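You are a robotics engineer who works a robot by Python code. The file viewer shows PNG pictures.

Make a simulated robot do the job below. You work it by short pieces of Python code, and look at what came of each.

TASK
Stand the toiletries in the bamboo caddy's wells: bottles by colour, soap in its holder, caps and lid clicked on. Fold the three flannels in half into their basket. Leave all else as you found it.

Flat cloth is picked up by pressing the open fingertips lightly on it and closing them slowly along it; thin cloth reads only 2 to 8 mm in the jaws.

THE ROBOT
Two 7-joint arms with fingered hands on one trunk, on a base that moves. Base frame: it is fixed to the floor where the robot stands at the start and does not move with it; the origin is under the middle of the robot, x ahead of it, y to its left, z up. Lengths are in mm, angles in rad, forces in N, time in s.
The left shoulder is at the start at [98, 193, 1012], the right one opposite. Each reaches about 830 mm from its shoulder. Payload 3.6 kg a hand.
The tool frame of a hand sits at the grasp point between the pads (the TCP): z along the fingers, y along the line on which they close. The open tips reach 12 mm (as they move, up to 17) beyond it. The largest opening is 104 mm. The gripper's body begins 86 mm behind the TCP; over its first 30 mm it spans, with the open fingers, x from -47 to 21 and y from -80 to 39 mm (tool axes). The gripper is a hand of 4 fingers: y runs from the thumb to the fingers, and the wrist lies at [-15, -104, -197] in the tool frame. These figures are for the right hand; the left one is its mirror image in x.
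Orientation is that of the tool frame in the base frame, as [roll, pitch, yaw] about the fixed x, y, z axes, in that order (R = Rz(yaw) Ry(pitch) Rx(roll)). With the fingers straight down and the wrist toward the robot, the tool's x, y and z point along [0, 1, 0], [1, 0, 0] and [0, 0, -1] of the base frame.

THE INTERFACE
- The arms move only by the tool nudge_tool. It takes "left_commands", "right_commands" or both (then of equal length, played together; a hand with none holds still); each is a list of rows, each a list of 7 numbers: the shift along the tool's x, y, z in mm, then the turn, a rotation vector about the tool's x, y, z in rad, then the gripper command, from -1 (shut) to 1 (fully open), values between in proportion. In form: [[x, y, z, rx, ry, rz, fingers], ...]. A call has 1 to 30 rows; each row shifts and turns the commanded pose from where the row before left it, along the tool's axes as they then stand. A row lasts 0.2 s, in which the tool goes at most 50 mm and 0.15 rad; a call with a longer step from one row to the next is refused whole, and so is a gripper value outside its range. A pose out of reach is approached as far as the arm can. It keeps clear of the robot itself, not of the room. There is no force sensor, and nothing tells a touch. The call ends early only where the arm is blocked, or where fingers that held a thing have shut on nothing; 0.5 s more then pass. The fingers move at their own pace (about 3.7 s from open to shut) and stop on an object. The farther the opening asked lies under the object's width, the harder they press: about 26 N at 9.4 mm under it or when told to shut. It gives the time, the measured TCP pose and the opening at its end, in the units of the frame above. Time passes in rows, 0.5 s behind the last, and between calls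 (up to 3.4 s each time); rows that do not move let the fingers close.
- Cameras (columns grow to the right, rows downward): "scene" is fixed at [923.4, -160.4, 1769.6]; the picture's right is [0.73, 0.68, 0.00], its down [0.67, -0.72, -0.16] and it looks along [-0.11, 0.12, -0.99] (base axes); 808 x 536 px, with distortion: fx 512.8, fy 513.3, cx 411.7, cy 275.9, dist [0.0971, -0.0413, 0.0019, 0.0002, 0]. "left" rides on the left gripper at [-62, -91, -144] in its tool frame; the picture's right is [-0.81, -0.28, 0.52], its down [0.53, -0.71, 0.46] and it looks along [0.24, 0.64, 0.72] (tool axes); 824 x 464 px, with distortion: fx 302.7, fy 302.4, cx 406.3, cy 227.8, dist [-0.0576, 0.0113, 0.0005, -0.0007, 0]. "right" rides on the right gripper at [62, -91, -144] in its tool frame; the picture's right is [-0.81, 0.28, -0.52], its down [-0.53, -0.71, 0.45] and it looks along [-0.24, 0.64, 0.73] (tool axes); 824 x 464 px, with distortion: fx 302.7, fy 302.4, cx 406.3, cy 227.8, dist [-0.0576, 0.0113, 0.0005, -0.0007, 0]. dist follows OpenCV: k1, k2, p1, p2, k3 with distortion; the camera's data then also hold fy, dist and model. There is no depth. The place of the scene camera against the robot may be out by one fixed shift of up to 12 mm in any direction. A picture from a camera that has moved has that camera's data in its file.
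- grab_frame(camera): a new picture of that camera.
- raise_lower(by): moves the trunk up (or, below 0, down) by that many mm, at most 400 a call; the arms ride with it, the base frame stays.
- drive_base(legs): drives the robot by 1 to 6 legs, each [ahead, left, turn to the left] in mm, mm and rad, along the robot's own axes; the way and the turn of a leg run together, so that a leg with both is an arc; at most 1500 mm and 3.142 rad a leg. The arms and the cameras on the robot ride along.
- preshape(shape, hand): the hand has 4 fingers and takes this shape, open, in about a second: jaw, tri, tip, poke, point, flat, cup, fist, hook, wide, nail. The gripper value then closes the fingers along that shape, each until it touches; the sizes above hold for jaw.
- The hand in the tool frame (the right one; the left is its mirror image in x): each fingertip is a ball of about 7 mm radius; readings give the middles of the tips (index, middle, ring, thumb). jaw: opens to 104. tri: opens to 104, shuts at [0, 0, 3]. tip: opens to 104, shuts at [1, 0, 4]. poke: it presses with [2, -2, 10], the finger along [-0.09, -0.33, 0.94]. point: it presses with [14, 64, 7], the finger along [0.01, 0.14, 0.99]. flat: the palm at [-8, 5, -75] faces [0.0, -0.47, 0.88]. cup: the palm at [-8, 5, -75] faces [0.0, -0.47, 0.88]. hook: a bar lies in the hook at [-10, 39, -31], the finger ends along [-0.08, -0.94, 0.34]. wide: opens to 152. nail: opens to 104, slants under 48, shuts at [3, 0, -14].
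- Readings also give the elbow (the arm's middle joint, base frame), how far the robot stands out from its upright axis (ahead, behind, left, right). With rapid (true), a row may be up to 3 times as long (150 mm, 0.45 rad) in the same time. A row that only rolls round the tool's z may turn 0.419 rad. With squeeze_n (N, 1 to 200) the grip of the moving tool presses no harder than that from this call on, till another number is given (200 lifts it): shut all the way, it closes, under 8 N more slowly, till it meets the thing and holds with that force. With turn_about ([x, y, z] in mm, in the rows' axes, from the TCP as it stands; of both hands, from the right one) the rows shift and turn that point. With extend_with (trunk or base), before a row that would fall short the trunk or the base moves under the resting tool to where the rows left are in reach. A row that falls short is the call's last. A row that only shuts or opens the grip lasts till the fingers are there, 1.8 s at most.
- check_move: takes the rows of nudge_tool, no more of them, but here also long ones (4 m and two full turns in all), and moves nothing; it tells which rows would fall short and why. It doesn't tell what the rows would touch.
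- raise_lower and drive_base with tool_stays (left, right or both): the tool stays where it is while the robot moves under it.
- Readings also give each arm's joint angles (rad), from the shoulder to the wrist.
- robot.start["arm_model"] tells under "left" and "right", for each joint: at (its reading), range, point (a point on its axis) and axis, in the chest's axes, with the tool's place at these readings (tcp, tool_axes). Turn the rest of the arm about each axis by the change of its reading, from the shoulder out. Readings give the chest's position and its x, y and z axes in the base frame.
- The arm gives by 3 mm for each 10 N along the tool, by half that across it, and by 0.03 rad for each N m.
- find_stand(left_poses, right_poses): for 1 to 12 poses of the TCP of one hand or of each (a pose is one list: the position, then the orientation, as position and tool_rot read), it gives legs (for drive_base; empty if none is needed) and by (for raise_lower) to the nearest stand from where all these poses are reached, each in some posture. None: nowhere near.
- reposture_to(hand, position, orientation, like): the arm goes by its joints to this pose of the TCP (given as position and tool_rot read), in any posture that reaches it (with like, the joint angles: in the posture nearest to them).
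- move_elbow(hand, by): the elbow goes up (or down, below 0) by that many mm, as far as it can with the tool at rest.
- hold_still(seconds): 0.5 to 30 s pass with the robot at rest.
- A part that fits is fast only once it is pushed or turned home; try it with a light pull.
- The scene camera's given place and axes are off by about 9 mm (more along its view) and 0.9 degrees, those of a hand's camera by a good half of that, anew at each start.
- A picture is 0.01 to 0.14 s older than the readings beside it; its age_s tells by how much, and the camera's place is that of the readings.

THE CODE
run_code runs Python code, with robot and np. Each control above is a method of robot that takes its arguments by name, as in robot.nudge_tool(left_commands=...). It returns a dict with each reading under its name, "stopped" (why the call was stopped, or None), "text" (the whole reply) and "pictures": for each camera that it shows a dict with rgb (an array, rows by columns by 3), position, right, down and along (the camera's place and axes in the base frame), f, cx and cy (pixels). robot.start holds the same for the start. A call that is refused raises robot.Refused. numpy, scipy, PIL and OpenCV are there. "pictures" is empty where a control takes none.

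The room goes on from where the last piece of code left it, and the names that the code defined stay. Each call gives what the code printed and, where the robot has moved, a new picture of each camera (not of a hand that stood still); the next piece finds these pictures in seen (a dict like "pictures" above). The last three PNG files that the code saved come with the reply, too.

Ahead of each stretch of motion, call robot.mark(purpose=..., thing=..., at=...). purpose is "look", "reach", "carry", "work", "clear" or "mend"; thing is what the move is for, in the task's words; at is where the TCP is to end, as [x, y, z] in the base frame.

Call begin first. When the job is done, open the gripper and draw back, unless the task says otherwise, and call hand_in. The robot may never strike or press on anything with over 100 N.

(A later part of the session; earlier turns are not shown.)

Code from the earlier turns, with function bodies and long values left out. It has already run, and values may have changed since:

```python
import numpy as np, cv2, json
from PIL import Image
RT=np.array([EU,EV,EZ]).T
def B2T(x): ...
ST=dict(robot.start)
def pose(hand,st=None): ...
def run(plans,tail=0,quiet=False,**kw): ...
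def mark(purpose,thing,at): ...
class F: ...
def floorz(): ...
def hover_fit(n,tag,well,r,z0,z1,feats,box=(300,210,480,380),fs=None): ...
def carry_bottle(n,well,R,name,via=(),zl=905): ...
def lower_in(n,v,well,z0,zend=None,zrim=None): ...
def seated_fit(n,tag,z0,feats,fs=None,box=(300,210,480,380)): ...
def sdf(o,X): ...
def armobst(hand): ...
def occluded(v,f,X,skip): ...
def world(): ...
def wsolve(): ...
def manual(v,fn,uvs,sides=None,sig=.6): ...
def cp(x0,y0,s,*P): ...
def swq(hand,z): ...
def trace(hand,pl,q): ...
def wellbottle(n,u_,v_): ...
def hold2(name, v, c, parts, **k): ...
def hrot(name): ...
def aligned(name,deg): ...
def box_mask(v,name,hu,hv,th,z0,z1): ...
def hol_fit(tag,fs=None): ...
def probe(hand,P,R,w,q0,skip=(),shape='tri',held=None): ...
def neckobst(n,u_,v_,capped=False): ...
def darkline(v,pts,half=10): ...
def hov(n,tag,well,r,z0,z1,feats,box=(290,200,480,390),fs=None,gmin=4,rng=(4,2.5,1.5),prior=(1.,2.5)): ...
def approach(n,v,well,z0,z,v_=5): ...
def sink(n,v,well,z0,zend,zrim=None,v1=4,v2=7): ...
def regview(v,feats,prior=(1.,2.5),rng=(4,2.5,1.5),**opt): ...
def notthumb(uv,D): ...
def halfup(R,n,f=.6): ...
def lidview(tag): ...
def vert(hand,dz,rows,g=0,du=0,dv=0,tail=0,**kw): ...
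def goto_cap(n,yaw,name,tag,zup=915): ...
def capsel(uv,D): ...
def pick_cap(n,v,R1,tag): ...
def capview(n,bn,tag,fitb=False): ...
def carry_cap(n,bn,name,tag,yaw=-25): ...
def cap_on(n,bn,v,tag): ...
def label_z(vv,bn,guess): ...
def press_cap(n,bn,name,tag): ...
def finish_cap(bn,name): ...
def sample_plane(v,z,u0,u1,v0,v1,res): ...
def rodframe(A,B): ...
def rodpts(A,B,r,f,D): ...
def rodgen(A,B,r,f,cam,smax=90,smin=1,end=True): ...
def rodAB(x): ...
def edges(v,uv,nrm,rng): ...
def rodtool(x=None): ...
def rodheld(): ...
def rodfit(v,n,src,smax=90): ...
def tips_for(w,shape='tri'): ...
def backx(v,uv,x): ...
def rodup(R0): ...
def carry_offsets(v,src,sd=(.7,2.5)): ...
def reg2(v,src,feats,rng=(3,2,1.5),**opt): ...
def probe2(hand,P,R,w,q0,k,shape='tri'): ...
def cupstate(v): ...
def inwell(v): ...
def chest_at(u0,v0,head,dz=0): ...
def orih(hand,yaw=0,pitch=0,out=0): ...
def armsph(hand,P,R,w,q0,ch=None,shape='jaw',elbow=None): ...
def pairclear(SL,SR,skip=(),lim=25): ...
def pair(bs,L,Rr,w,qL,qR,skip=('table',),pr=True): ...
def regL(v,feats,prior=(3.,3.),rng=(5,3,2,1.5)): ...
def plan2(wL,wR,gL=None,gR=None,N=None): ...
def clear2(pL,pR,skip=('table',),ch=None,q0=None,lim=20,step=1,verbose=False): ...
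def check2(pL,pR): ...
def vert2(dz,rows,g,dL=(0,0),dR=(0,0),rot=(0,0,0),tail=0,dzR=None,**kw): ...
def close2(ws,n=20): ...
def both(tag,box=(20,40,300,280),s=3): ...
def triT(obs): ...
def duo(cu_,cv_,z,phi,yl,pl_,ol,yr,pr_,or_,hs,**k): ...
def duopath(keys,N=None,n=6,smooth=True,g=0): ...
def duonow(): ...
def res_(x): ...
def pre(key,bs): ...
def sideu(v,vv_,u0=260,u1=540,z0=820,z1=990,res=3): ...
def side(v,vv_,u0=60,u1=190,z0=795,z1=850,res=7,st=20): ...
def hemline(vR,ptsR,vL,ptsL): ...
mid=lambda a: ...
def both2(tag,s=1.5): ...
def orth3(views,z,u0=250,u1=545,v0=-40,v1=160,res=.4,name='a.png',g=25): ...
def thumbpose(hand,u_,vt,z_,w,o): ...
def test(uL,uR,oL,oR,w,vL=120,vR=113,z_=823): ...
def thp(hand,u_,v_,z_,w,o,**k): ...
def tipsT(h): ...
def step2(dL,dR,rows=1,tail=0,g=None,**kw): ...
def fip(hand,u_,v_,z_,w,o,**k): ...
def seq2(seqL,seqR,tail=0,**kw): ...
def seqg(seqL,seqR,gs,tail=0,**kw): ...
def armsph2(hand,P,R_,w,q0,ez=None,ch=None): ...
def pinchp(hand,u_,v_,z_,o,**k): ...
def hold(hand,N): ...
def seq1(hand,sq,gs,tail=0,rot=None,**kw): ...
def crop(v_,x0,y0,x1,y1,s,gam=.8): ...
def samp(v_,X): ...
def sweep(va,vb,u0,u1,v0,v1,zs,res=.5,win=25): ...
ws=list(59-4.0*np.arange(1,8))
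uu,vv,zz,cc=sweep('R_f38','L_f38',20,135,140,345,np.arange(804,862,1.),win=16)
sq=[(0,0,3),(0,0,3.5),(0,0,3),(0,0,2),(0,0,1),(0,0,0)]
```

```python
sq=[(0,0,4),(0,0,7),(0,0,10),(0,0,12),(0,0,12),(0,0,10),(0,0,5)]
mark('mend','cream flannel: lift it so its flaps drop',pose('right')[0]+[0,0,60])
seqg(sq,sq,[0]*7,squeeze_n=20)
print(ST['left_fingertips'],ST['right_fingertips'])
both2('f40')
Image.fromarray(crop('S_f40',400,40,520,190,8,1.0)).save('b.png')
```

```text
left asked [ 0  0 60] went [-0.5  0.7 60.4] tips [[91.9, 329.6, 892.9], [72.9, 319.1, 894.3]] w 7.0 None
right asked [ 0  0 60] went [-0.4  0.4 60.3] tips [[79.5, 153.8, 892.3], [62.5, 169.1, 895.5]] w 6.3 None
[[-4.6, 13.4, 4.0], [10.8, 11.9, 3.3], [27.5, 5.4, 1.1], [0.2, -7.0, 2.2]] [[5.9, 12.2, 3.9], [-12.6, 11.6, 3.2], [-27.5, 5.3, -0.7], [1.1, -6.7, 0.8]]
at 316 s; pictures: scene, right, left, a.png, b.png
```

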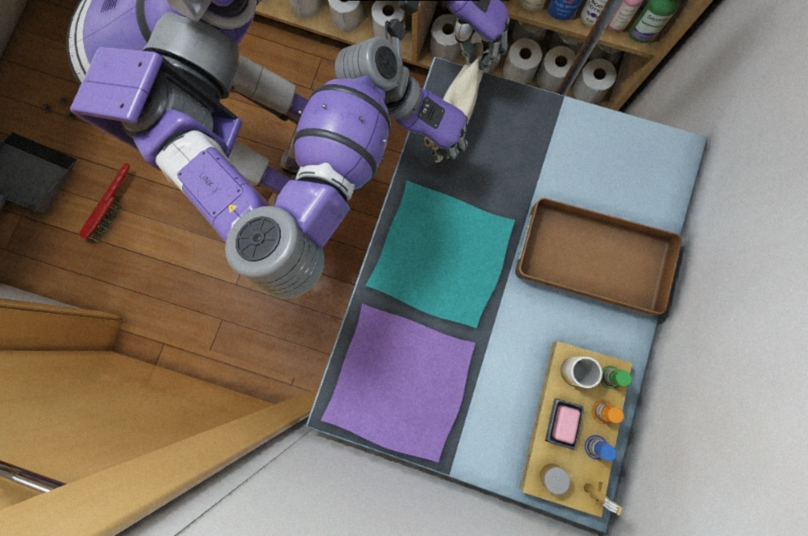

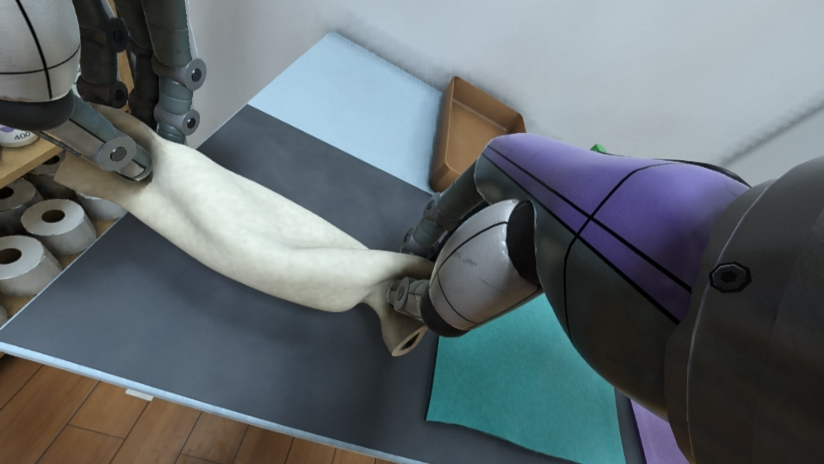

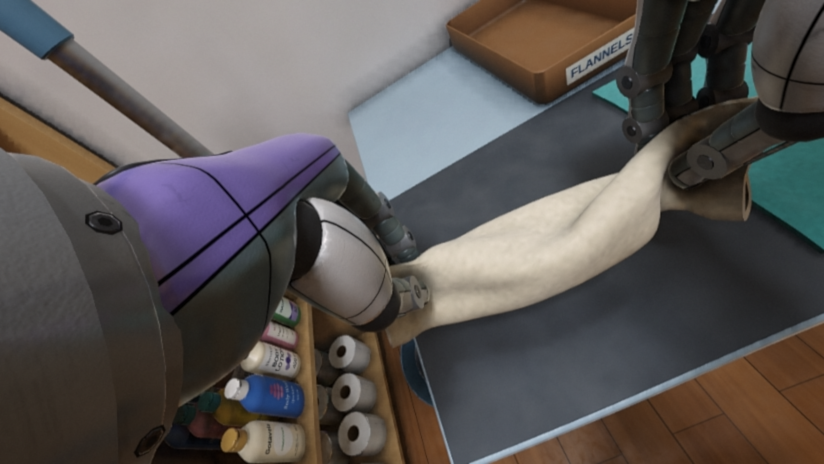

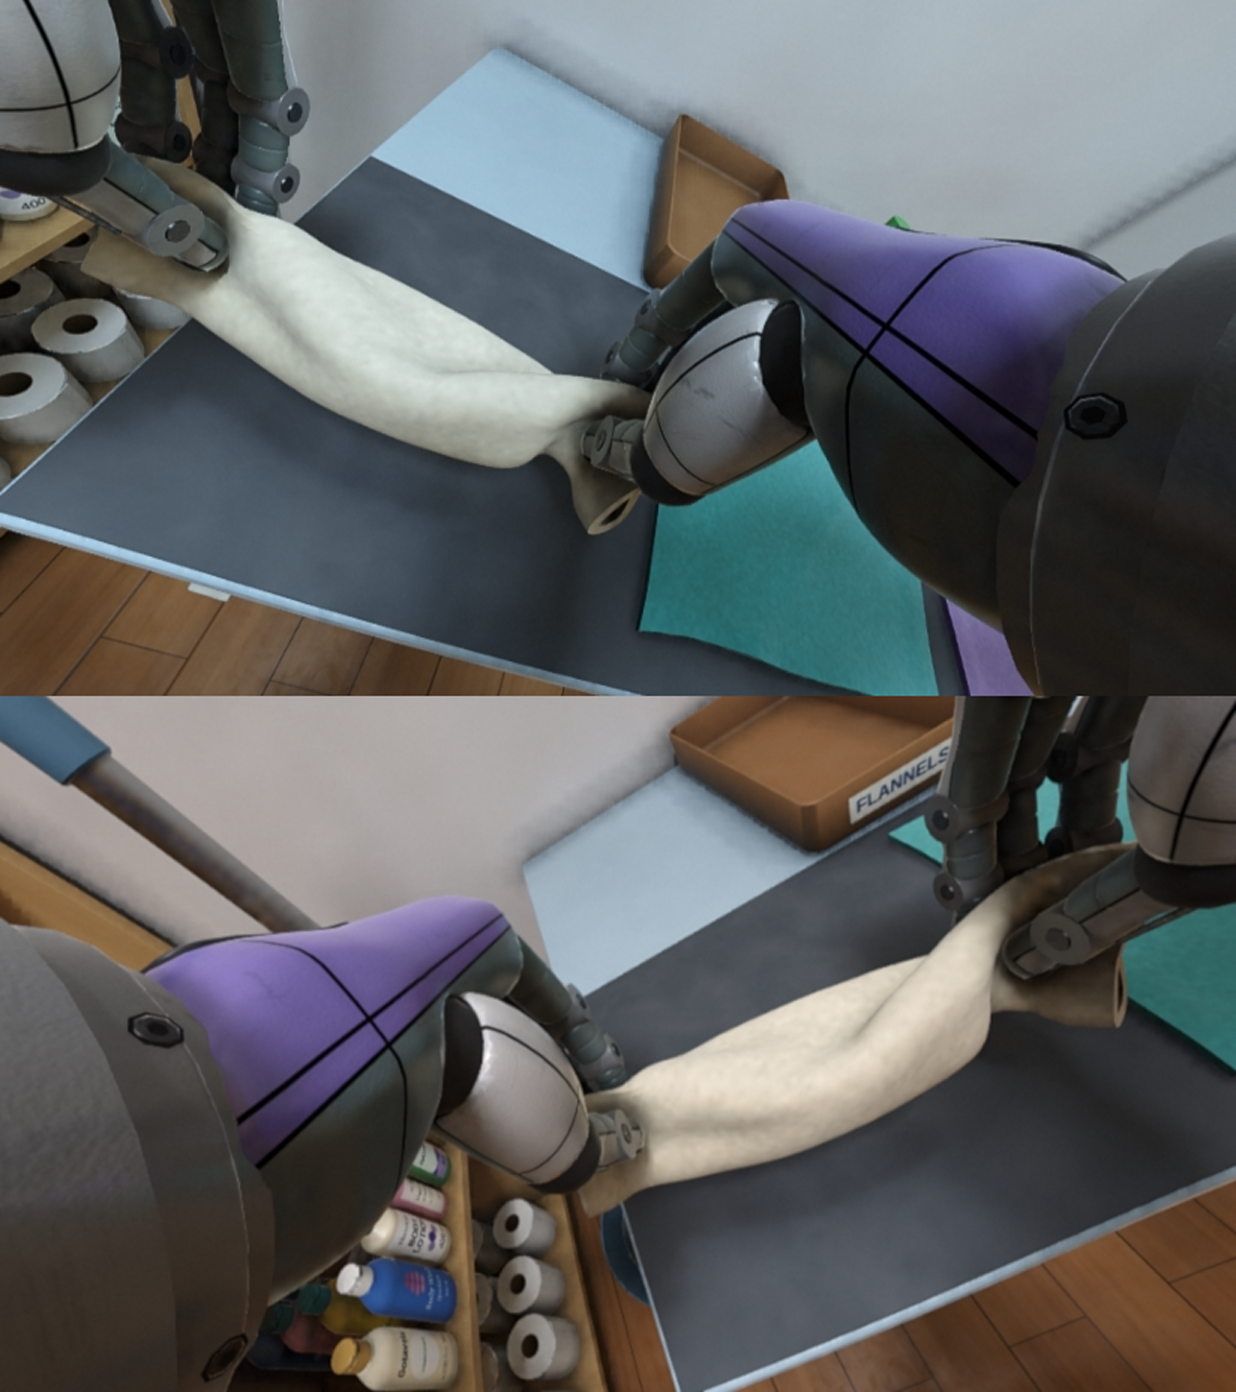

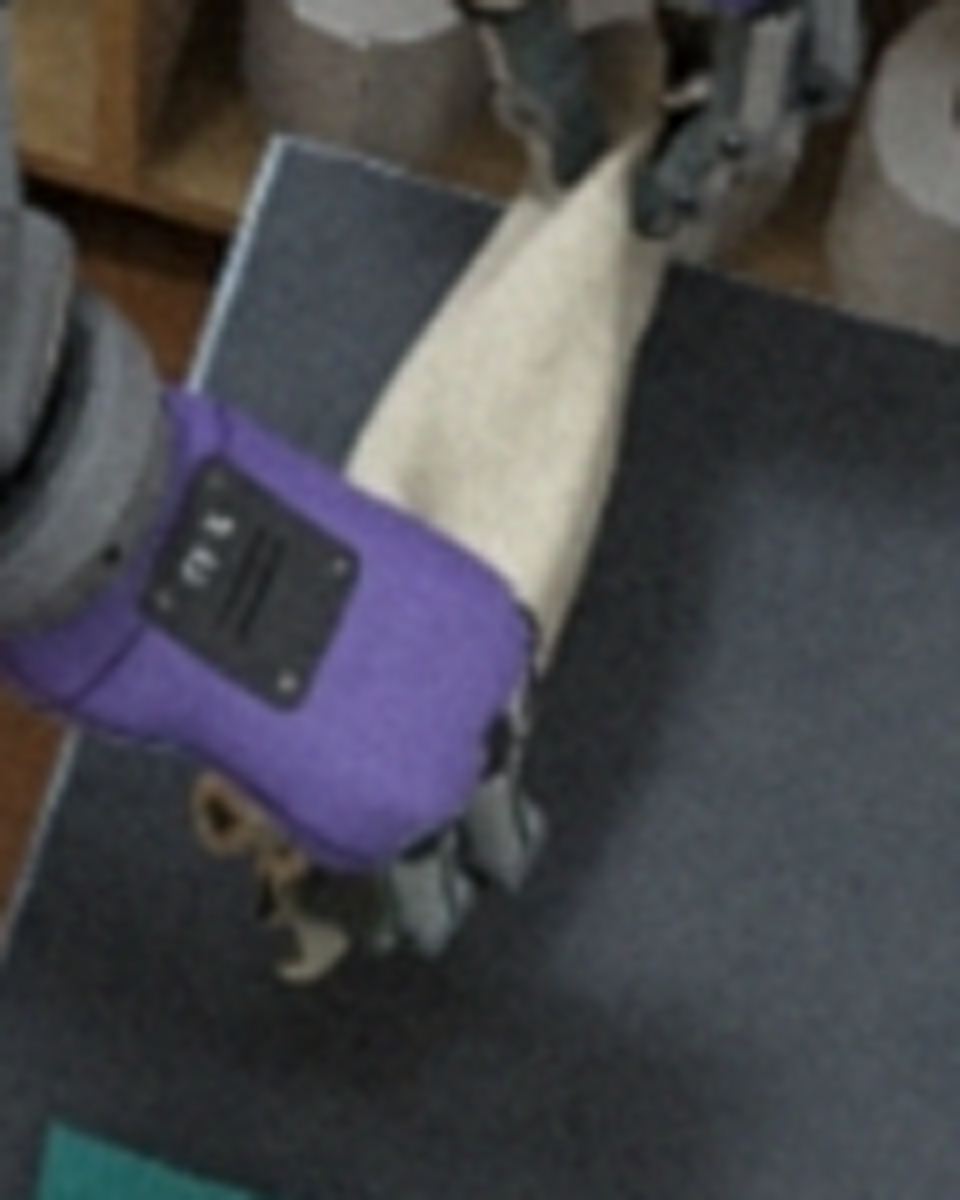

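```python
c_,ph,hs3=duonow();print(c_,ph,hs3)
O5=[0,2.5,6,-6,2.5,6]
def sb(p_,o_=7.5,y_=0): return [y_,p_,o_,y_-2,p_,o_]
keys=[[*c_,ph,*O5,hs3],[140,241,880,-1,*sb(30),hs3],[150,240,852,0,*sb(40),hs3],[132,240,834,0,*sb(34),hs3],[116,240,825,0,*sb(16),hs3],[110,240,821,0,*sb(0),hs3]]
pL,pR=duopath(keys,20)
clear2(pL,pR,step=2,verbose=True,skip=())
```

```text
[ 78.05 242.99 893.77] -4.049080444346635 76.05327611080845
largest step 12.6 0.123
0 [ 80. 319. 897.] [ 2.56  0.96 -1.66  2.31  1.17 -1.36  1.46] [-123.  629. 1077.] | [ 69. 167. 896.] [ 2.63  0.59 -1.72  2.24 -1.95  1.46 -1.31] [ -66. -145. 1118.]
2 [ 90. 319. 896.] [ 2.54  0.96 -1.67  2.33  1.08 -1.34  1.49] [-123.  630. 1073.] | [ 80. 167. 896.] [ 2.62  0.59 -1.74  2.25 -2.04  1.46 -1.29] [ -65. -145. 1116.]
4 [108. 318. 894.] [ 2.49  0.97 -1.7   2.36  0.87 -1.33  1.57] [-122.  631. 1063.] | [101. 166. 893.] [ 2.6   0.59 -1.79  2.28 -2.23  1.46 -1.24] [ -62. -144. 1108.]
6 [125. 318. 888.] [ 2.43  0.97 -1.73  2.39  0.62 -1.33  1.67] [-118.  631. 1049.] | [120. 166. 888.] [ 2.56  0.58 -1.85  2.3  -2.46  1.48 -1.17] [ -57. -142. 1097.]
8 [136. 317. 881.] [ 2.35  0.96 -1.77  2.41  0.37 -1.37  1.76] [-113.  629. 1033.] | [134. 165. 881.] [ 2.52  0.55 -1.92  2.31 -2.66  1.54 -1.1 ] [ -50. -136. 1084.]
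10 [144. 316. 864.] [ 2.24  0.93 -1.84  2.41  0.07 -1.43  1.85] [-107.  624. 1009.] | [143. 164. 864.] [ 2.53  0.46 -2.11  2.3  -2.86  1.62 -0.93] [ -40. -112. 1087.]
12 [142. 316. 845.] [ 2.18  0.92 -1.88  2.41 -0.04 -1.45  1.89] [-105.  621.  996.] | [142. 164. 845.] [ 2.63  0.33 -2.3   2.29 -2.86  1.61 -0.71] [ -35.  -76. 1114.]
14 [124. 316. 833.] [ 2.21  0.94 -1.86  2.44  0.11 -1.42  1.85] [-109.  626. 1002.] | [124. 164. 833.] [ 2.64  0.37 -2.27  2.32 -2.77  1.53 -0.74] [ -40.  -86. 1118.]
16 [114. 316. 828.] [ 2.3   0.96 -1.8   2.4   0.48 -1.31  1.74] [-114.  630. 1022.] | [113. 164. 828.] [ 2.71  0.45 -2.21  2.3  -2.52  1.3  -0.89] [ -55. -108. 1134.]
18 [108. 316. 825.] [ 2.36  0.95 -1.76  2.29  0.83 -1.24  1.56] [-112.  627. 1036.] | [108. 164. 825.] [ 2.75  0.5  -2.16  2.2  -2.23  1.1  -1.12] [ -65. -122. 1142.]
20 [107. 316. 824.] [ 2.38  0.93 -1.74  2.21  1.   -1.22  1.46] [-109.  623. 1042.] | [106. 164. 824.] [ 2.75  0.51 -2.15  2.13 -2.06  1.02 -1.26] [ -67. -125. 1143.]
rows 20 clear {'LR': (-13.8, 12), 'Ltable': (7.3, 20), 'Rtable': (7.3, 20)} ikerr [0. 0.] 
  qL [ 2.38  0.93 -1.74  2.21  1.   -1.22  1.46] [-109.  623. 1042.] qR [ 2.75  0.51 -2.15  2.13 -2.06  1.02 -1.26] [ -67. -125. 1143.]
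at 316 s; pictures: none, as the robot has not moved
```

```python
def sb(p_,y_=0,o_=7): return [-y_,p_,o_,y_,p_,o_]
keys=[[*c_,ph,*O5,hs3],[135,241,880,-1,*sb(24,2.5),hs3],[148,240,854,0,*sb(32,4),hs3],[132,240,835,0,*sb(28,3.5),hs3],[116,240,826,0,*sb(14,2),hs3],[110,240,822,0,*sb(0,0),hs3]]
pL,pR=duopath(keys,18)
clear2(pL,pR,step=1,skip=())
for i in (0,2,4,6,9,12,15,18):
    SL=armsph('left',pL[0][i],pL[1][i],6,np.array(ST['left_joint angles']))[0];SR=armsph('right',pR[0][i],pR[1][i],6,np.array(ST['right_joint angles']))[0];print(i,pairclear(SL,SR,(),0))
```

```text
largest step 12.2 0.119
rows 18 clear {'LR': (-0.7, 0), 'Ltable': (8.4, 18), 'Rtable': (8.4, 18)} ikerr [0. 0.] 
  qL [ 2.4   0.92 -1.75  2.21  1.01 -1.23  1.46] [-107.  622. 1044.] qR [ 2.53  0.61 -1.89  2.13 -2.11  1.2  -1.43] [ -59. -150. 1086.]
0 {'LR': (-0.7, 18, 18)}
2 {'LR': (2.1, 18, 18)}
4 {'LR': (8.7, 18, 18)}
6 {'LR': (14.8, 18, 18)}
9 {'LR': (20.8, 18, 18)}
12 {'LR': (21.3, 18, 18)}
15 {'LR': (19.3, 18, 18)}
18 {'LR': (16.9, 18, 18)}
at 316 s; pictures: none, as the robot has not moved
```

```python
keys[-1][2]=824;keys[-2][2]=828
pL,pR=duopath(keys,18)
mark('mend','cream flannel: lay its free flap on the mat',pR[0][-1])
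res=run({'left':pL,'right':pR},squeeze_n=20);print(tipsT('left'),tipsT('right'))
both2('f41')
orth3(('R_f41','L_f41','S_f41'),808,u0=-10,u1=230,v0=115,v1=365,res=.5,name='b.png')
```

```text
largest step 12.2 0.12
left rows 18 err [ 1.23 -0.46  0.32] [-0.28 -0.32  0.21]
right rows 18 err [ 1.07 -0.51  0.92] [-0.3  -0.2  -0.14]
t 320.3 stopped: None
left T [107.7 316.  827.3] w 5.8 elbowT [-108.  622. 1048.] q [2.412, 0.923, -1.766, 2.213, 1.007, -1.216, 1.478]
   tips [[-7.2, 12.0, 3.3], [10.8, 11.9, 3.3], [27.5, 5.4, 1.1], [-1.0, -6.8, 1.6]]
right T [107.6 163.1 827.9] w 5.3 elbowT [ -58. -150. 1086.] q [2.522, 0.606, -1.878, 2.124, -2.105, 1.22, -1.44]
   tips [[5.4, 11.4, 5.0], [-10.8, 10.0, 3.2], [-28.3, 5.8, -0.5], [1.6, -5.5, 2.2]]
   TEXT ["left joints allow a turn about the tool's z of: [4.014, -1.92]", "right joints allow a turn about the tool's z of: [5.236, -0.873]"]
[[119.8 308.4 825. ]
 [119.6 326.3 822.7]
 [113.1 343.1 822.8]
 [100.9 314.7 825.8]] [[119.  169.  823.6]
 [117.6 152.7 823.5]
 [113.3 134.9 825.1]
 [102.1 164.9 825.9]]
at 320 s; pictures: scene, right, left, a.png, b.png
```

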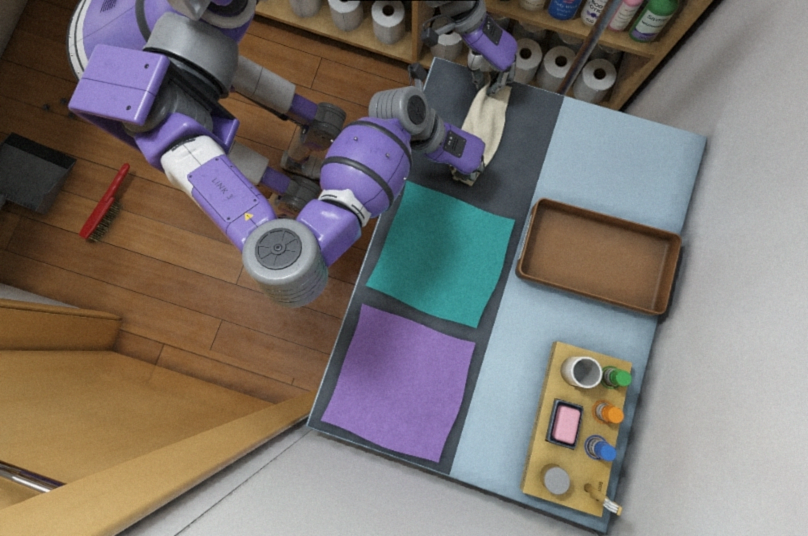

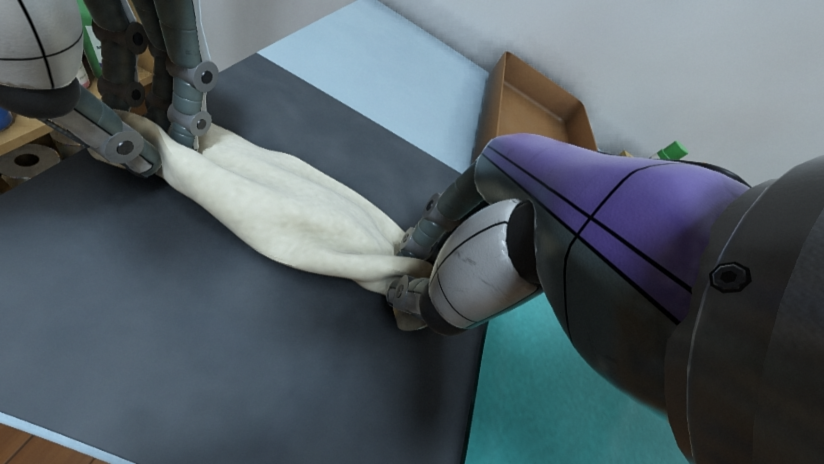

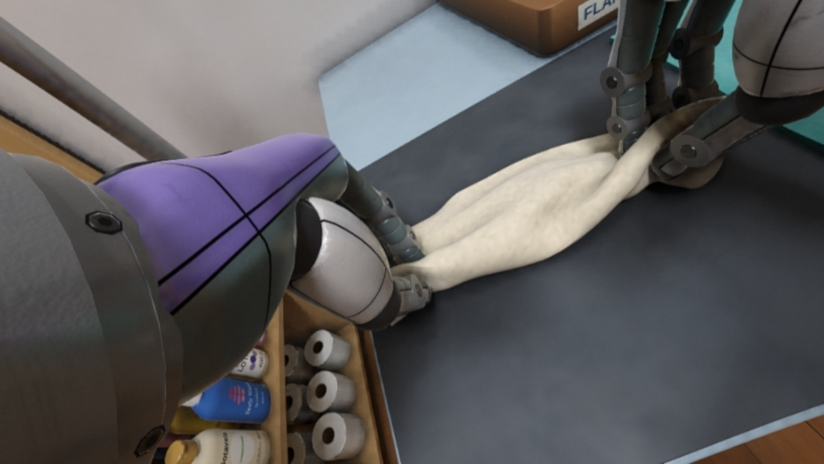

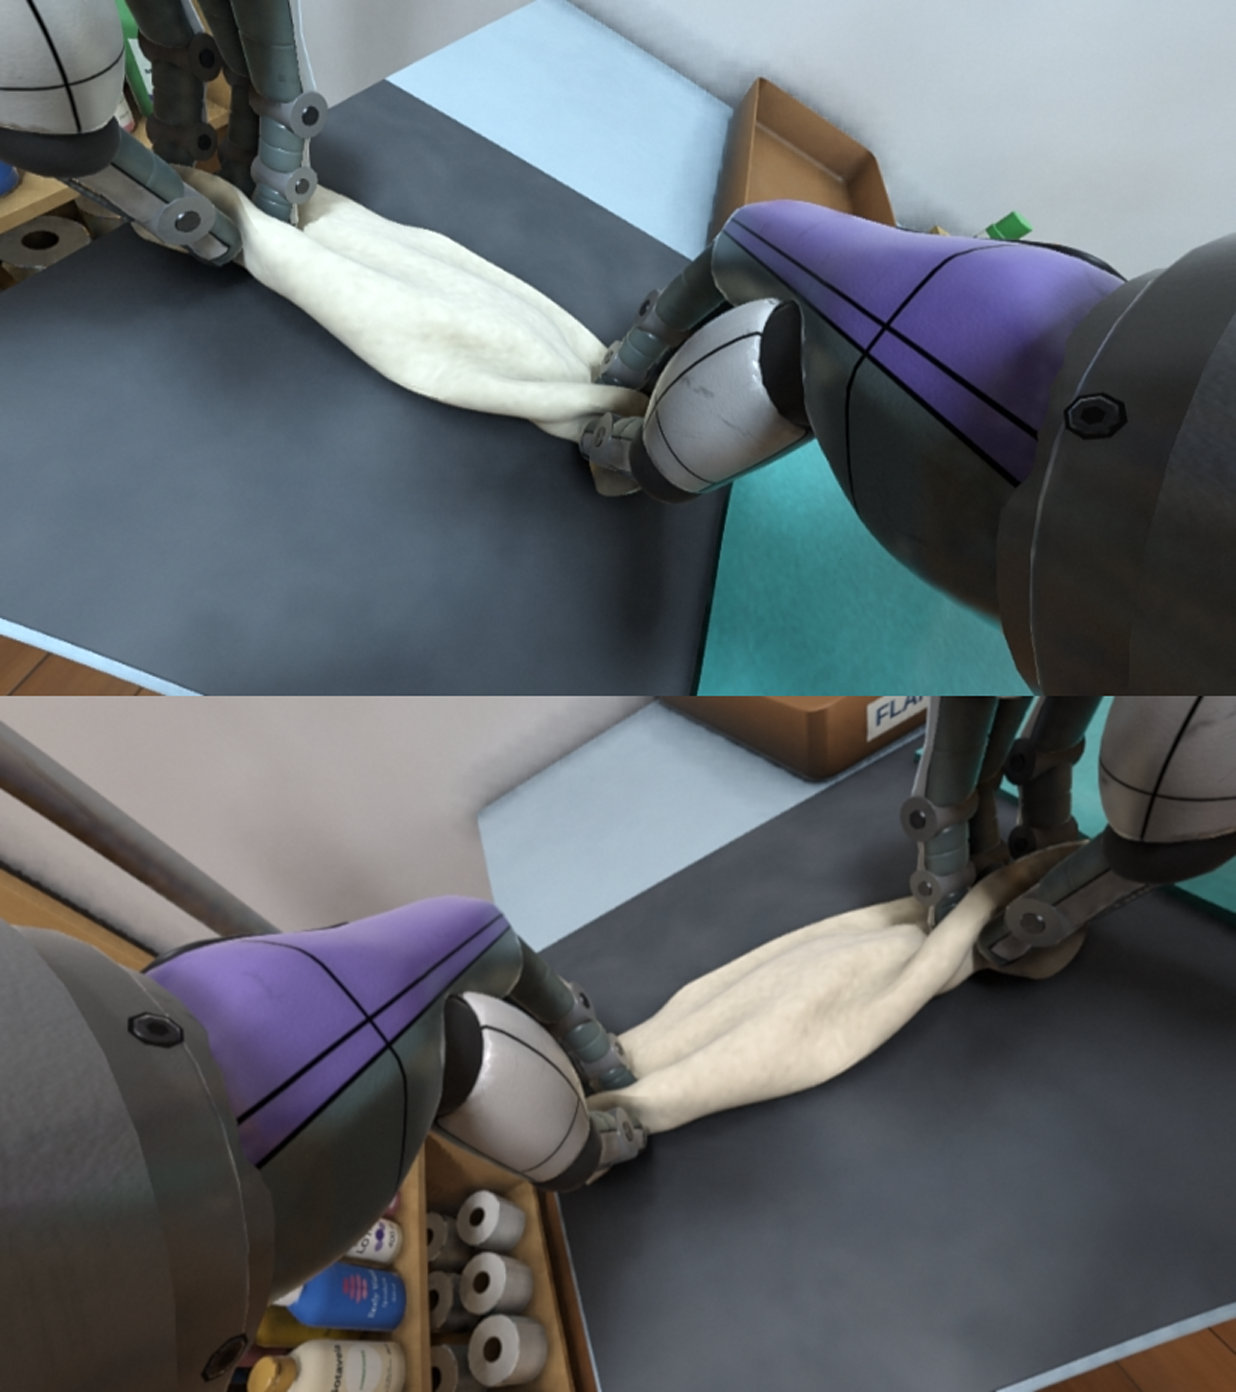

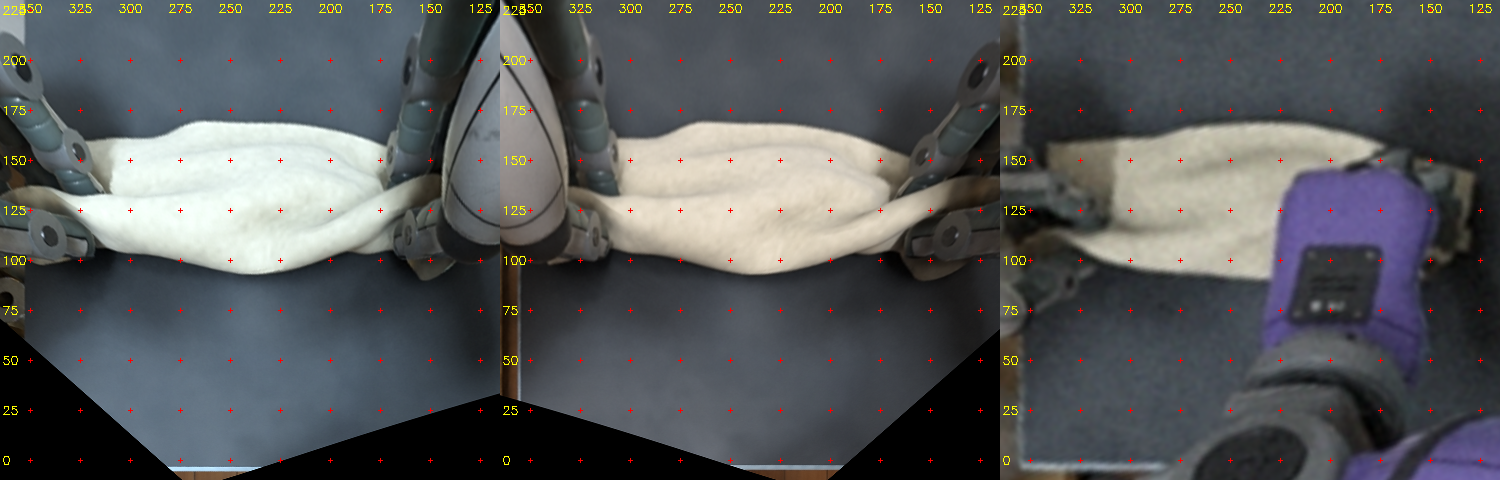

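```python
sq=[(-2,0,.5),(-3,0,.5),(-4,0,1),(-5,0,2),(-5,0,4),(-4,0,6),(0,0,6)]
seqg(sq,sq,[12,17,22,27,32,36,36],squeeze_n=200)
both2('f42')
orth3(('R_f42','L_f42','S_f42'),808,u0=-10,u1=230,v0=115,v1=365,res=.5,name='b.png')
```

```text
left asked [-23.   0.  20.] went [-23.8   0.2  19.4] tips [[108.3, 327.2, 841.3], [58.7, 315.4, 843.6]] w 34.7 None
right asked [-23.   0.  20.] went [-24.   -0.4  18.7] tips [[108.5, 152.2, 841.0], [59.1, 162.4, 843.2]] w 35.9 None
at 322 s; pictures: scene, right, left, a.png, b.png
```

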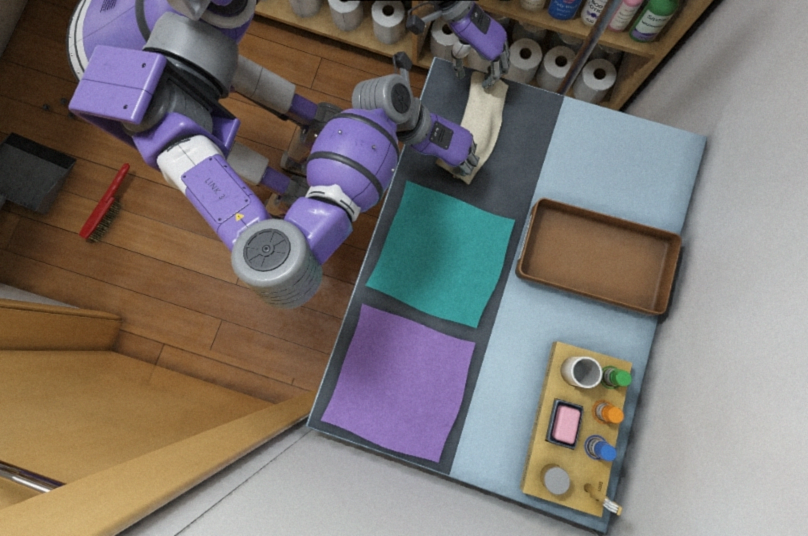

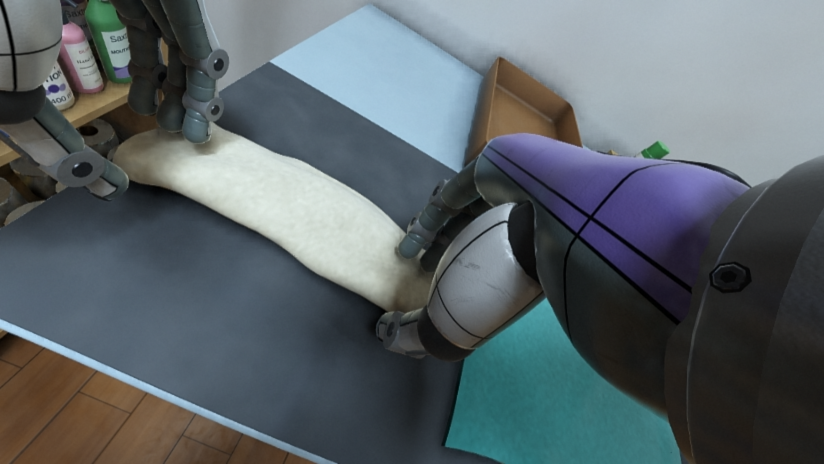

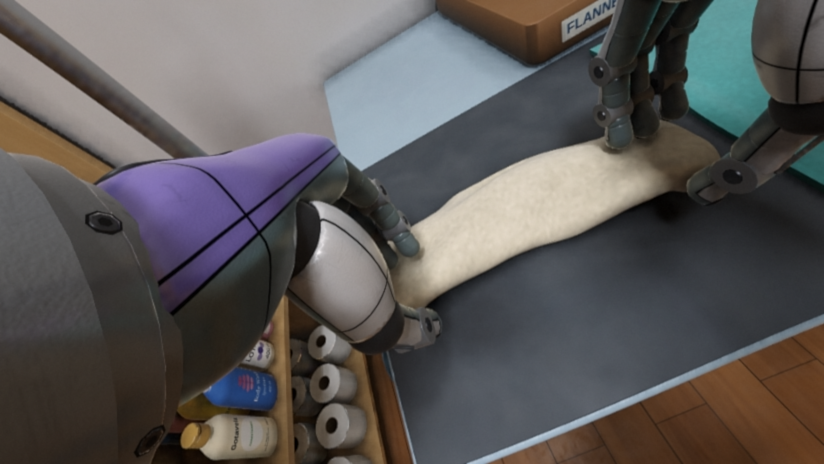

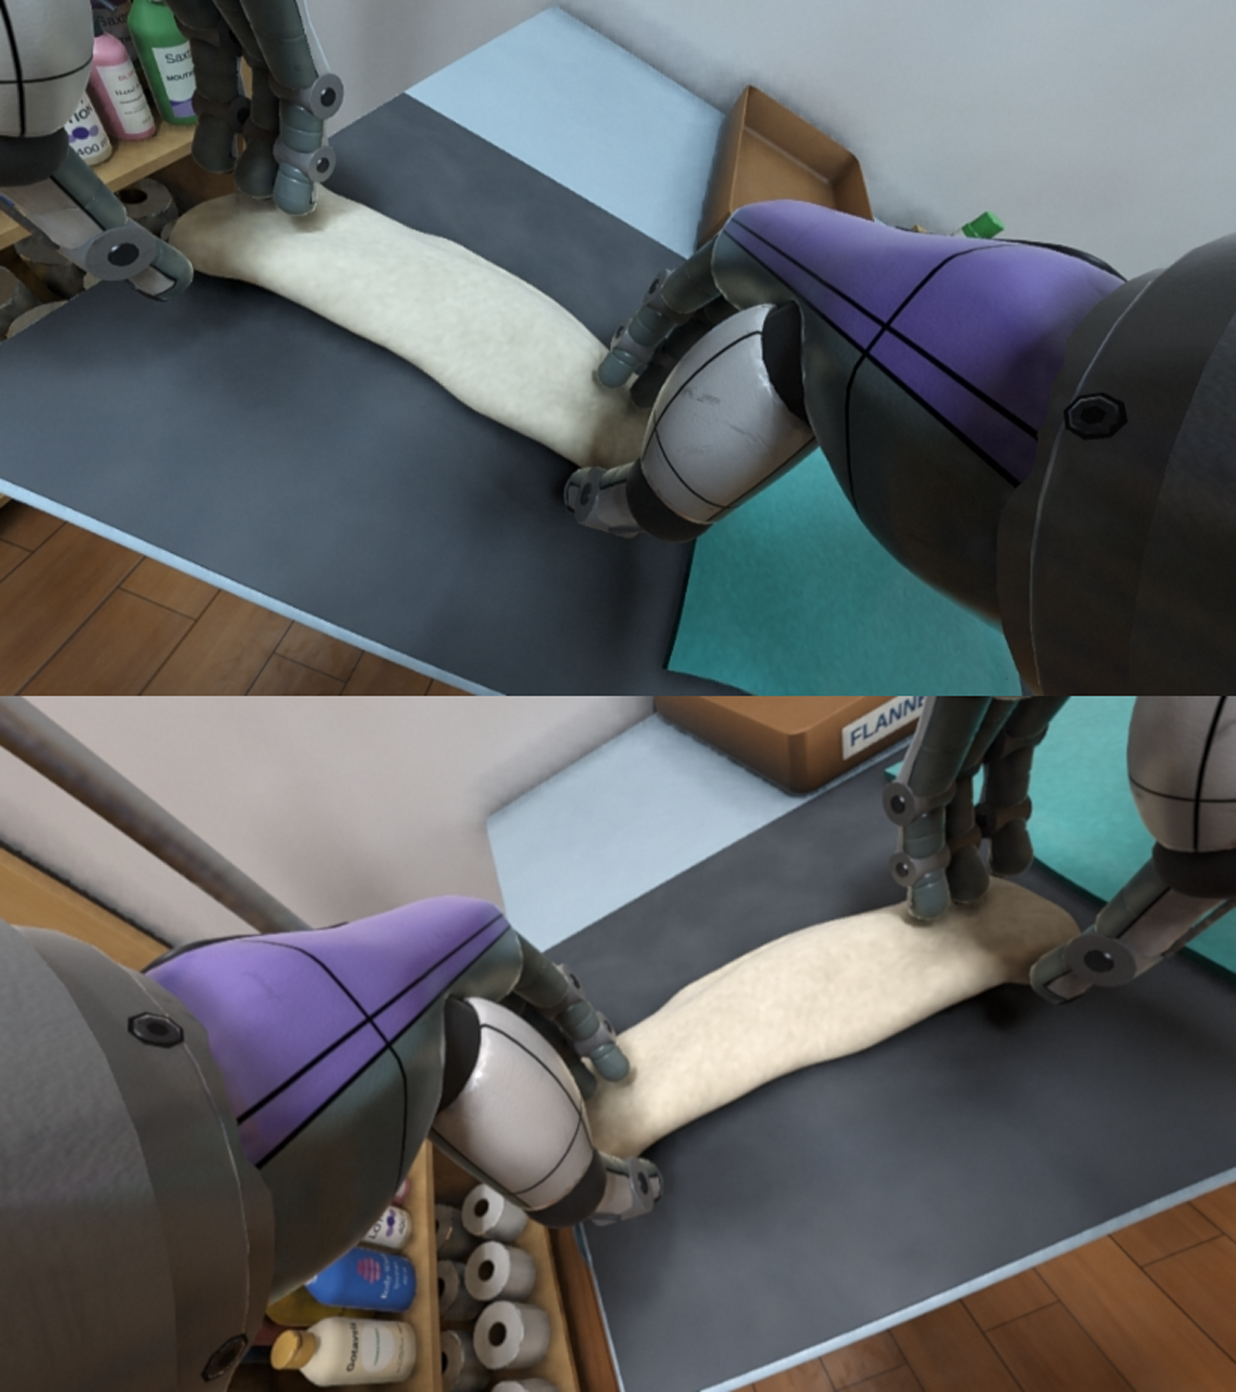

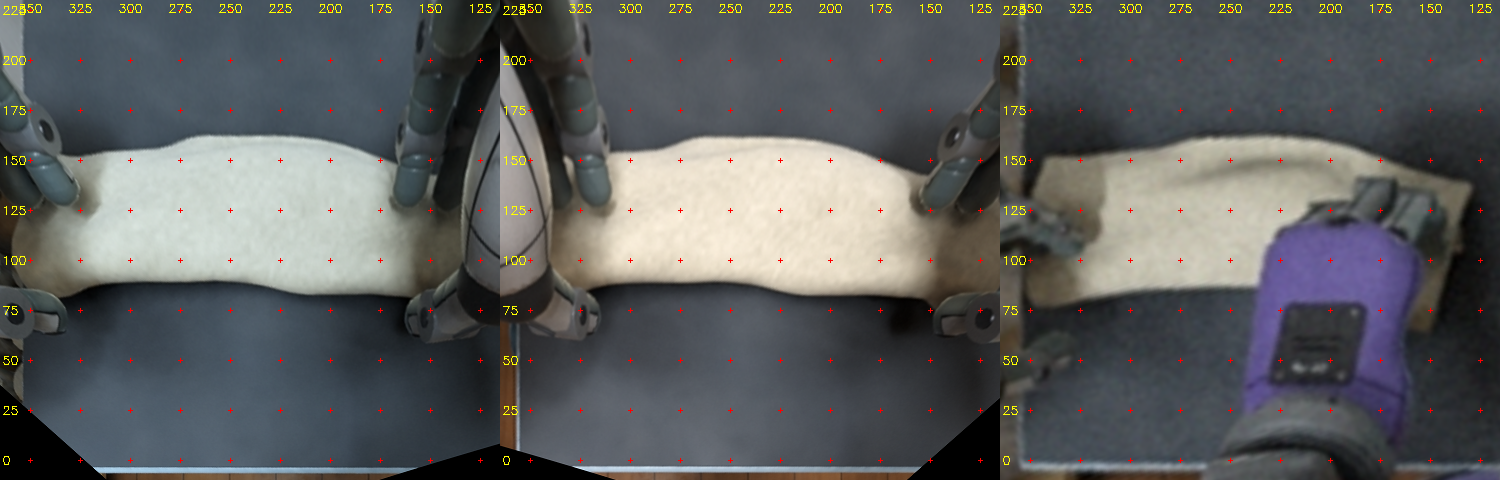

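```python
def hmap(tag,u0,u1,du,v0,v1,dv,z0=803,z1=850,win=18):
    uu,vv,zz,cc=sweep('R_'+tag,'L_'+tag,u0-10,u1+10,v0-10,v1+10,np.arange(z0,z1,1.),win=win)
    print('   ',' '.join('%5d'%x for x in range(v1,v0-1,-dv)))
    for u_ in range(u1,u0-1,-du):
        i=np.abs(uu[:,0]-u_).argmin();print('%3d'%u_,' '.join('%3d/%d'%(zz[i,j]-800,cc[i,j]*10) for j in [np.abs(vv[0]-x).argmin() for x in range(v1,v0-1,-dv)]))
hmap('f42',80,165,5,160,320,10)
Image.fromarray(crop('S_f42',420,60,530,200,8,1.0)).save('b.png')
orth3(('S_f42',),806,u0=60,u1=190,v0=115,v1=365,res=.25,name='a.png',g=10)
```

```text
320   310   300   290   280   270   260   250   240   230   220   210   200   190   180   170   160
165  21/2  22/2   3/7   4/7   7/7   9/7  10/7  11/7  10/7   7/7  10/7   5/7   3/8   3/8   3/8   7/3  27/3
160  37/2   3/3   5/7   9/8  10/9  11/8  14/7  14/8  15/8  12/7  15/7   6/7   3/7   3/8   3/8   3/4  28/2
155  39/3   3/4  13/7  14/8  12/9  14/9  19/8  20/8  20/8  20/7  20/7  10/6   6/6   4/6   3/8   3/6  38/2
150  11/3   9/4  16/8  18/9  14/8  16/8  21/8  25/8  26/8  24/7  25/6  15/5  10/5   8/5   4/7   3/6   4/3
145  18/3  12/4  20/8  19/9  17/8  19/7  26/8  30/8  31/9  30/7  32/6  17/5  16/4  12/4   9/6   7/5  36/3
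140   3/2  15/3  24/9  23/9  21/8  22/7  28/8  36/8  31/9  30/7  29/5  22/5  20/4  17/3  13/6  12/3  37/2
135  47/4  18/3  27/8  27/9  25/7  26/6  30/8  37/8  37/9  36/7  31/5  28/5  24/4  21/4  17/6  19/1  44/2
130  48/3  21/2  33/7  32/9  28/7  28/5  31/8  46/8  43/9  32/8  33/6  32/5  30/3  25/3  22/6   3/2  15/2
125  47/2  48/1  25/8  40/8  28/7  30/6  30/7  48/8  48/8  32/7  33/6  33/6  32/4  29/4  25/6  25/3  47/3
120   3/2  23/3  26/8  44/7  29/8  31/7  31/7  31/7  31/7  31/7  32/6  32/7  32/6  31/6  29/7  27/5  48/4
115  10/4  26/6  27/8  47/7  30/7  31/8  31/7  30/7  31/7  31/7  28/7  28/6  30/7  31/8  30/8  28/5  10/3
110  26/6  27/8  28/8  30/6  31/8  31/8  31/7  29/7  29/7  27/7  25/6  26/7  30/7  30/8  31/8  29/6  20/4
105  29/7  28/7  29/7  31/7  31/8  31/8  30/7  28/7  26/7  25/7  22/7  23/7  25/7  27/8  31/8  30/7  29/6
100  31/8   3/7   3/7  32/8  30/8  29/8   3/8   3/8  23/7  23/6  19/7  22/7  24/8  27/7  30/7  31/7  32/7
 95  32/8   7/8   5/8   3/9   3/8   8/8   9/9   3/9   3/9   3/7  18/8  19/7  24/8  27/8  30/7  32/7  33/7
 90  32/6  14/9  31/9  26/9  24/8  24/9  20/9  20/9   3/9   3/9   3/9   3/8   4/8   3/8   4/8  33/8  33/6
 85  30/5  17/9  29/9  26/9  24/8  26/9  23/9   3/9   3/9   3/9   3/9  17/9  21/9  26/9  30/9  33/9  33/5
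 80  23/4  18/7  29/8  29/9  27/8  31/9  28/9  36/8   6/8   3/8   3/9   8/9  24/9  23/9  31/9  32/9  32/3
at 322 s; pictures: b.png, a.png
```

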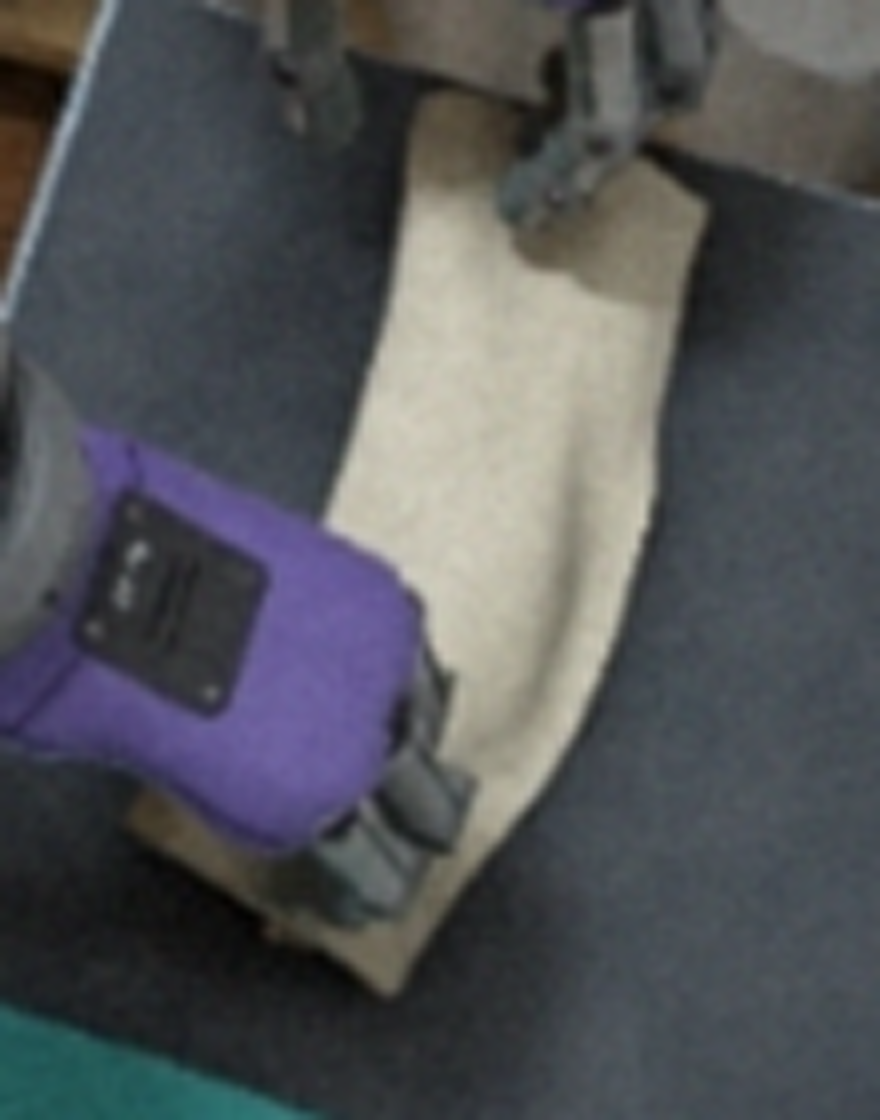

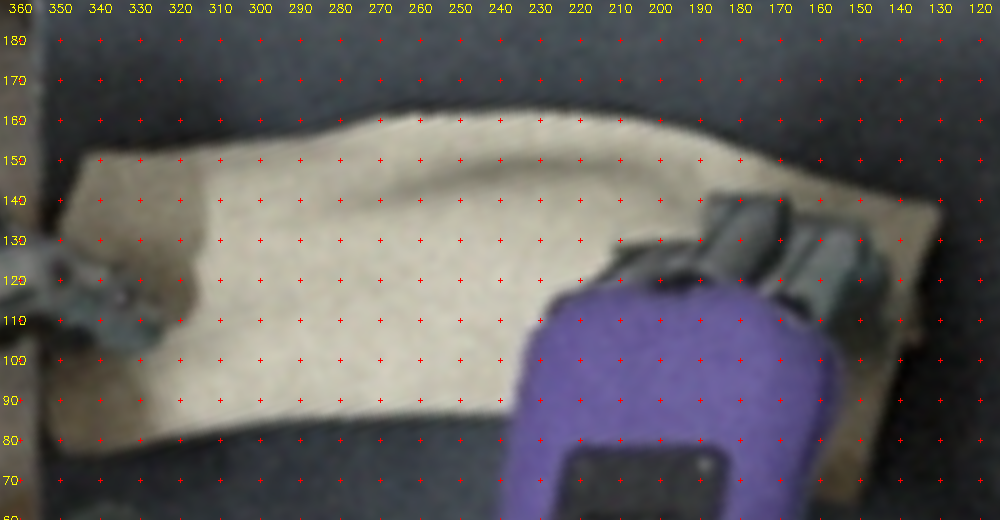

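```python
oL6=(0,-20,2);oR6=(-10,-20,2);w6=60
aL=[fip('left',132,327,846,w6,(0,-12,4),v=25),fip('left',144,327,828,w6,oL6,v=12),fip('left',144,327,812.2,w6,oL6,v=5)]
aR=[fip('right',128,152,846,w6,(-5,-12,4),v=25),fip('right',135,152,828,w6,oR6,v=12),fip('right',135,152,812.2,w6,oR6,v=5)]
pL,pR=plan2(aL,aR,w6,w6)
qs=clear2(pL,pR,skip=())
for h,pl in(('left',pL),('right',pR)): print(B2T(pl[0][-1]+np.array(tips_for(w6,'jaw'))*[-1 if h=='left' else 1,1,1]@pl[1][-1].T).round(1).tolist())
for du in (-136,100):
    d=RT@np.array([du,0,0.]);SL,qL,eL,EL=armsph('left',pL[0][-1]+d,pL[1][-1],w6,qs[0]);SR,qR,eR,ER=armsph('right',pR[0][-1]+d,pR[1][-1],w6,qs[1]);print(du,pairclear(SL,SR,('table',),25),qL,round(eL,1),qR,round(eR,1))
```

```text
rows 9 clear {'LR': (-20.3, 7), 'Ltable': (1.0, 9), 'Rtable': (1.0, 9)} ikerr [0. 0.] 
  qL [ 2.43  0.76 -1.72  1.88  1.46 -1.36  1.15] [ -75.  584. 1060.] qR [ 2.5   0.48 -1.8   1.81 -1.65  1.36 -1.63] [ -41. -114. 1087.]
[[144.2, 310.0, 813.3], [144.0, 327.0, 812.2], [146.3, 344.1, 815.0], [74.4, 316.9, 839.5]]
[[138.1, 168.7, 813.3], [135.0, 152.0, 812.2], [134.3, 134.8, 815.0], [68.2, 174.0, 839.5]]
-136 {'LR': (-20.3, 18, 18)} [ 2.48  0.93 -1.71  2.41  1.44 -1.45  1.51] 0.0 [ 2.57  0.55 -1.78  2.32 -1.66  1.42 -1.2 ] 0.0
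100 {'LR': (-20.3, 18, 18), 'RbN': -2.4, 'RbL': -2.4} [ 2.37  0.55 -1.7   1.37  1.51 -1.32  0.85] 0.0 [ 2.42  0.32 -1.79  1.31 -1.6   1.33 -1.97] 0.0
at 322 s; pictures: none, as the robot has not moved
```

```python
def minLR(pL,pR,step=1):
    qL,qR=np.array(ST['left_joint angles']),np.array(ST['right_joint angles']);m=1e9
    for i in range(1,len(pL[0]),step):
        SL,qL,_,_=armsph('left',pL[0][i],pL[1][i],max(6,pL[2][i]),qL);SR,qR,_,_=armsph('right',pR[0][i],pR[1][i],max(6,pR[2][i]),qR);m=min(m,pairclear(SL,SR,('table',),0)['LR'][0])
    return m
oL6=(0,-20,6);oR6=(-4,-20,6)
aL=[fip('left',132,329,846,w6,(0,-12,6.5),v=25),fip('left',144,330,828,w6,oL6,v=12),fip('left',144,330,812.0,w6,oL6,v=5)]
aR=[fip('right',128,151,846,w6,(-2,-12,6.5),v=25),fip('right',134,150,828,w6,oR6,v=12),fip('right',134,150,812.0,w6,oR6,v=5)]
pL,pR=plan2(aL,aR,w6,w6)
qs=clear2(pL,pR,skip=())
if minLR(pL,pR)>5:
    mark('mend','cream flannel: hold its hem down',pR[0][-1])
    res=run({'left':pL,'right':pR});print(tipsT('left'),tipsT('right'))
    both2('f43')
    orth3(('R_f43','L_f43','S_f43'),808,u0=-10,u1=230,v0=115,v1=365,res=.5,name='b.png')
```

```text
rows 9 clear {'LR': (16.7, 0), 'Ltable': (0.8, 9), 'Rtable': (0.8, 9)} ikerr [0. 0.] 
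  qL [ 2.41  0.81 -1.71  1.89  1.48 -1.31  1.12] [ -85.  597. 1055.] qR [ 2.49  0.56 -1.79  1.85 -1.65  1.27 -1.75] [ -50. -137. 1081.]
left rows 9 err [0.08 0.   0.32] [ 0.33 -0.31 -0.14]
right rows 9 err [-0.02  0.47  0.72] [-0.14  0.21  0.01]
t 324.4 stopped: None
left T [110.4 320.8 829.9] w 59.0 elbowT [ -85.  596. 1058.] q [2.431, 0.81, -1.728, 1.89, 1.482, -1.297, 1.121]
   tips [[-6.2, 36.2, 4.0], [11.1, 37.4, 3.9], [27.9, 38.8, 0.8], [0.5, -38.1, 3.3]]
right T [101.  162.  830.3] w 58.8 elbowT [ -50. -135. 1086.] q [2.508, 0.552, -1.815, 1.848, -1.628, 1.257, -1.749]
   tips [[6.5, 36.7, 4.2], [-10.6, 37.4, 3.5], [-28.1, 37.1, -0.6], [0.2, -38.0, 3.4]]
   TEXT ["left joints allow a turn about the tool's z of: [2.443, -2.269]", "right joints allow a turn about the tool's z of: [2.094, -0.873]"]
[[143.1 312.9 814.6]
 [144.3 330.1 812.6]
 [146.7 347.1 813.4]
 [ 73.4 322.4 839.5]] [[134.5 167.8 814.4]
 [134.2 150.8 813.1]
 [134.1 132.9 815.3]
 [ 64.2 163.8 840.2]]
at 324 s; pictures: scene, right, left, a.png, b.png
```

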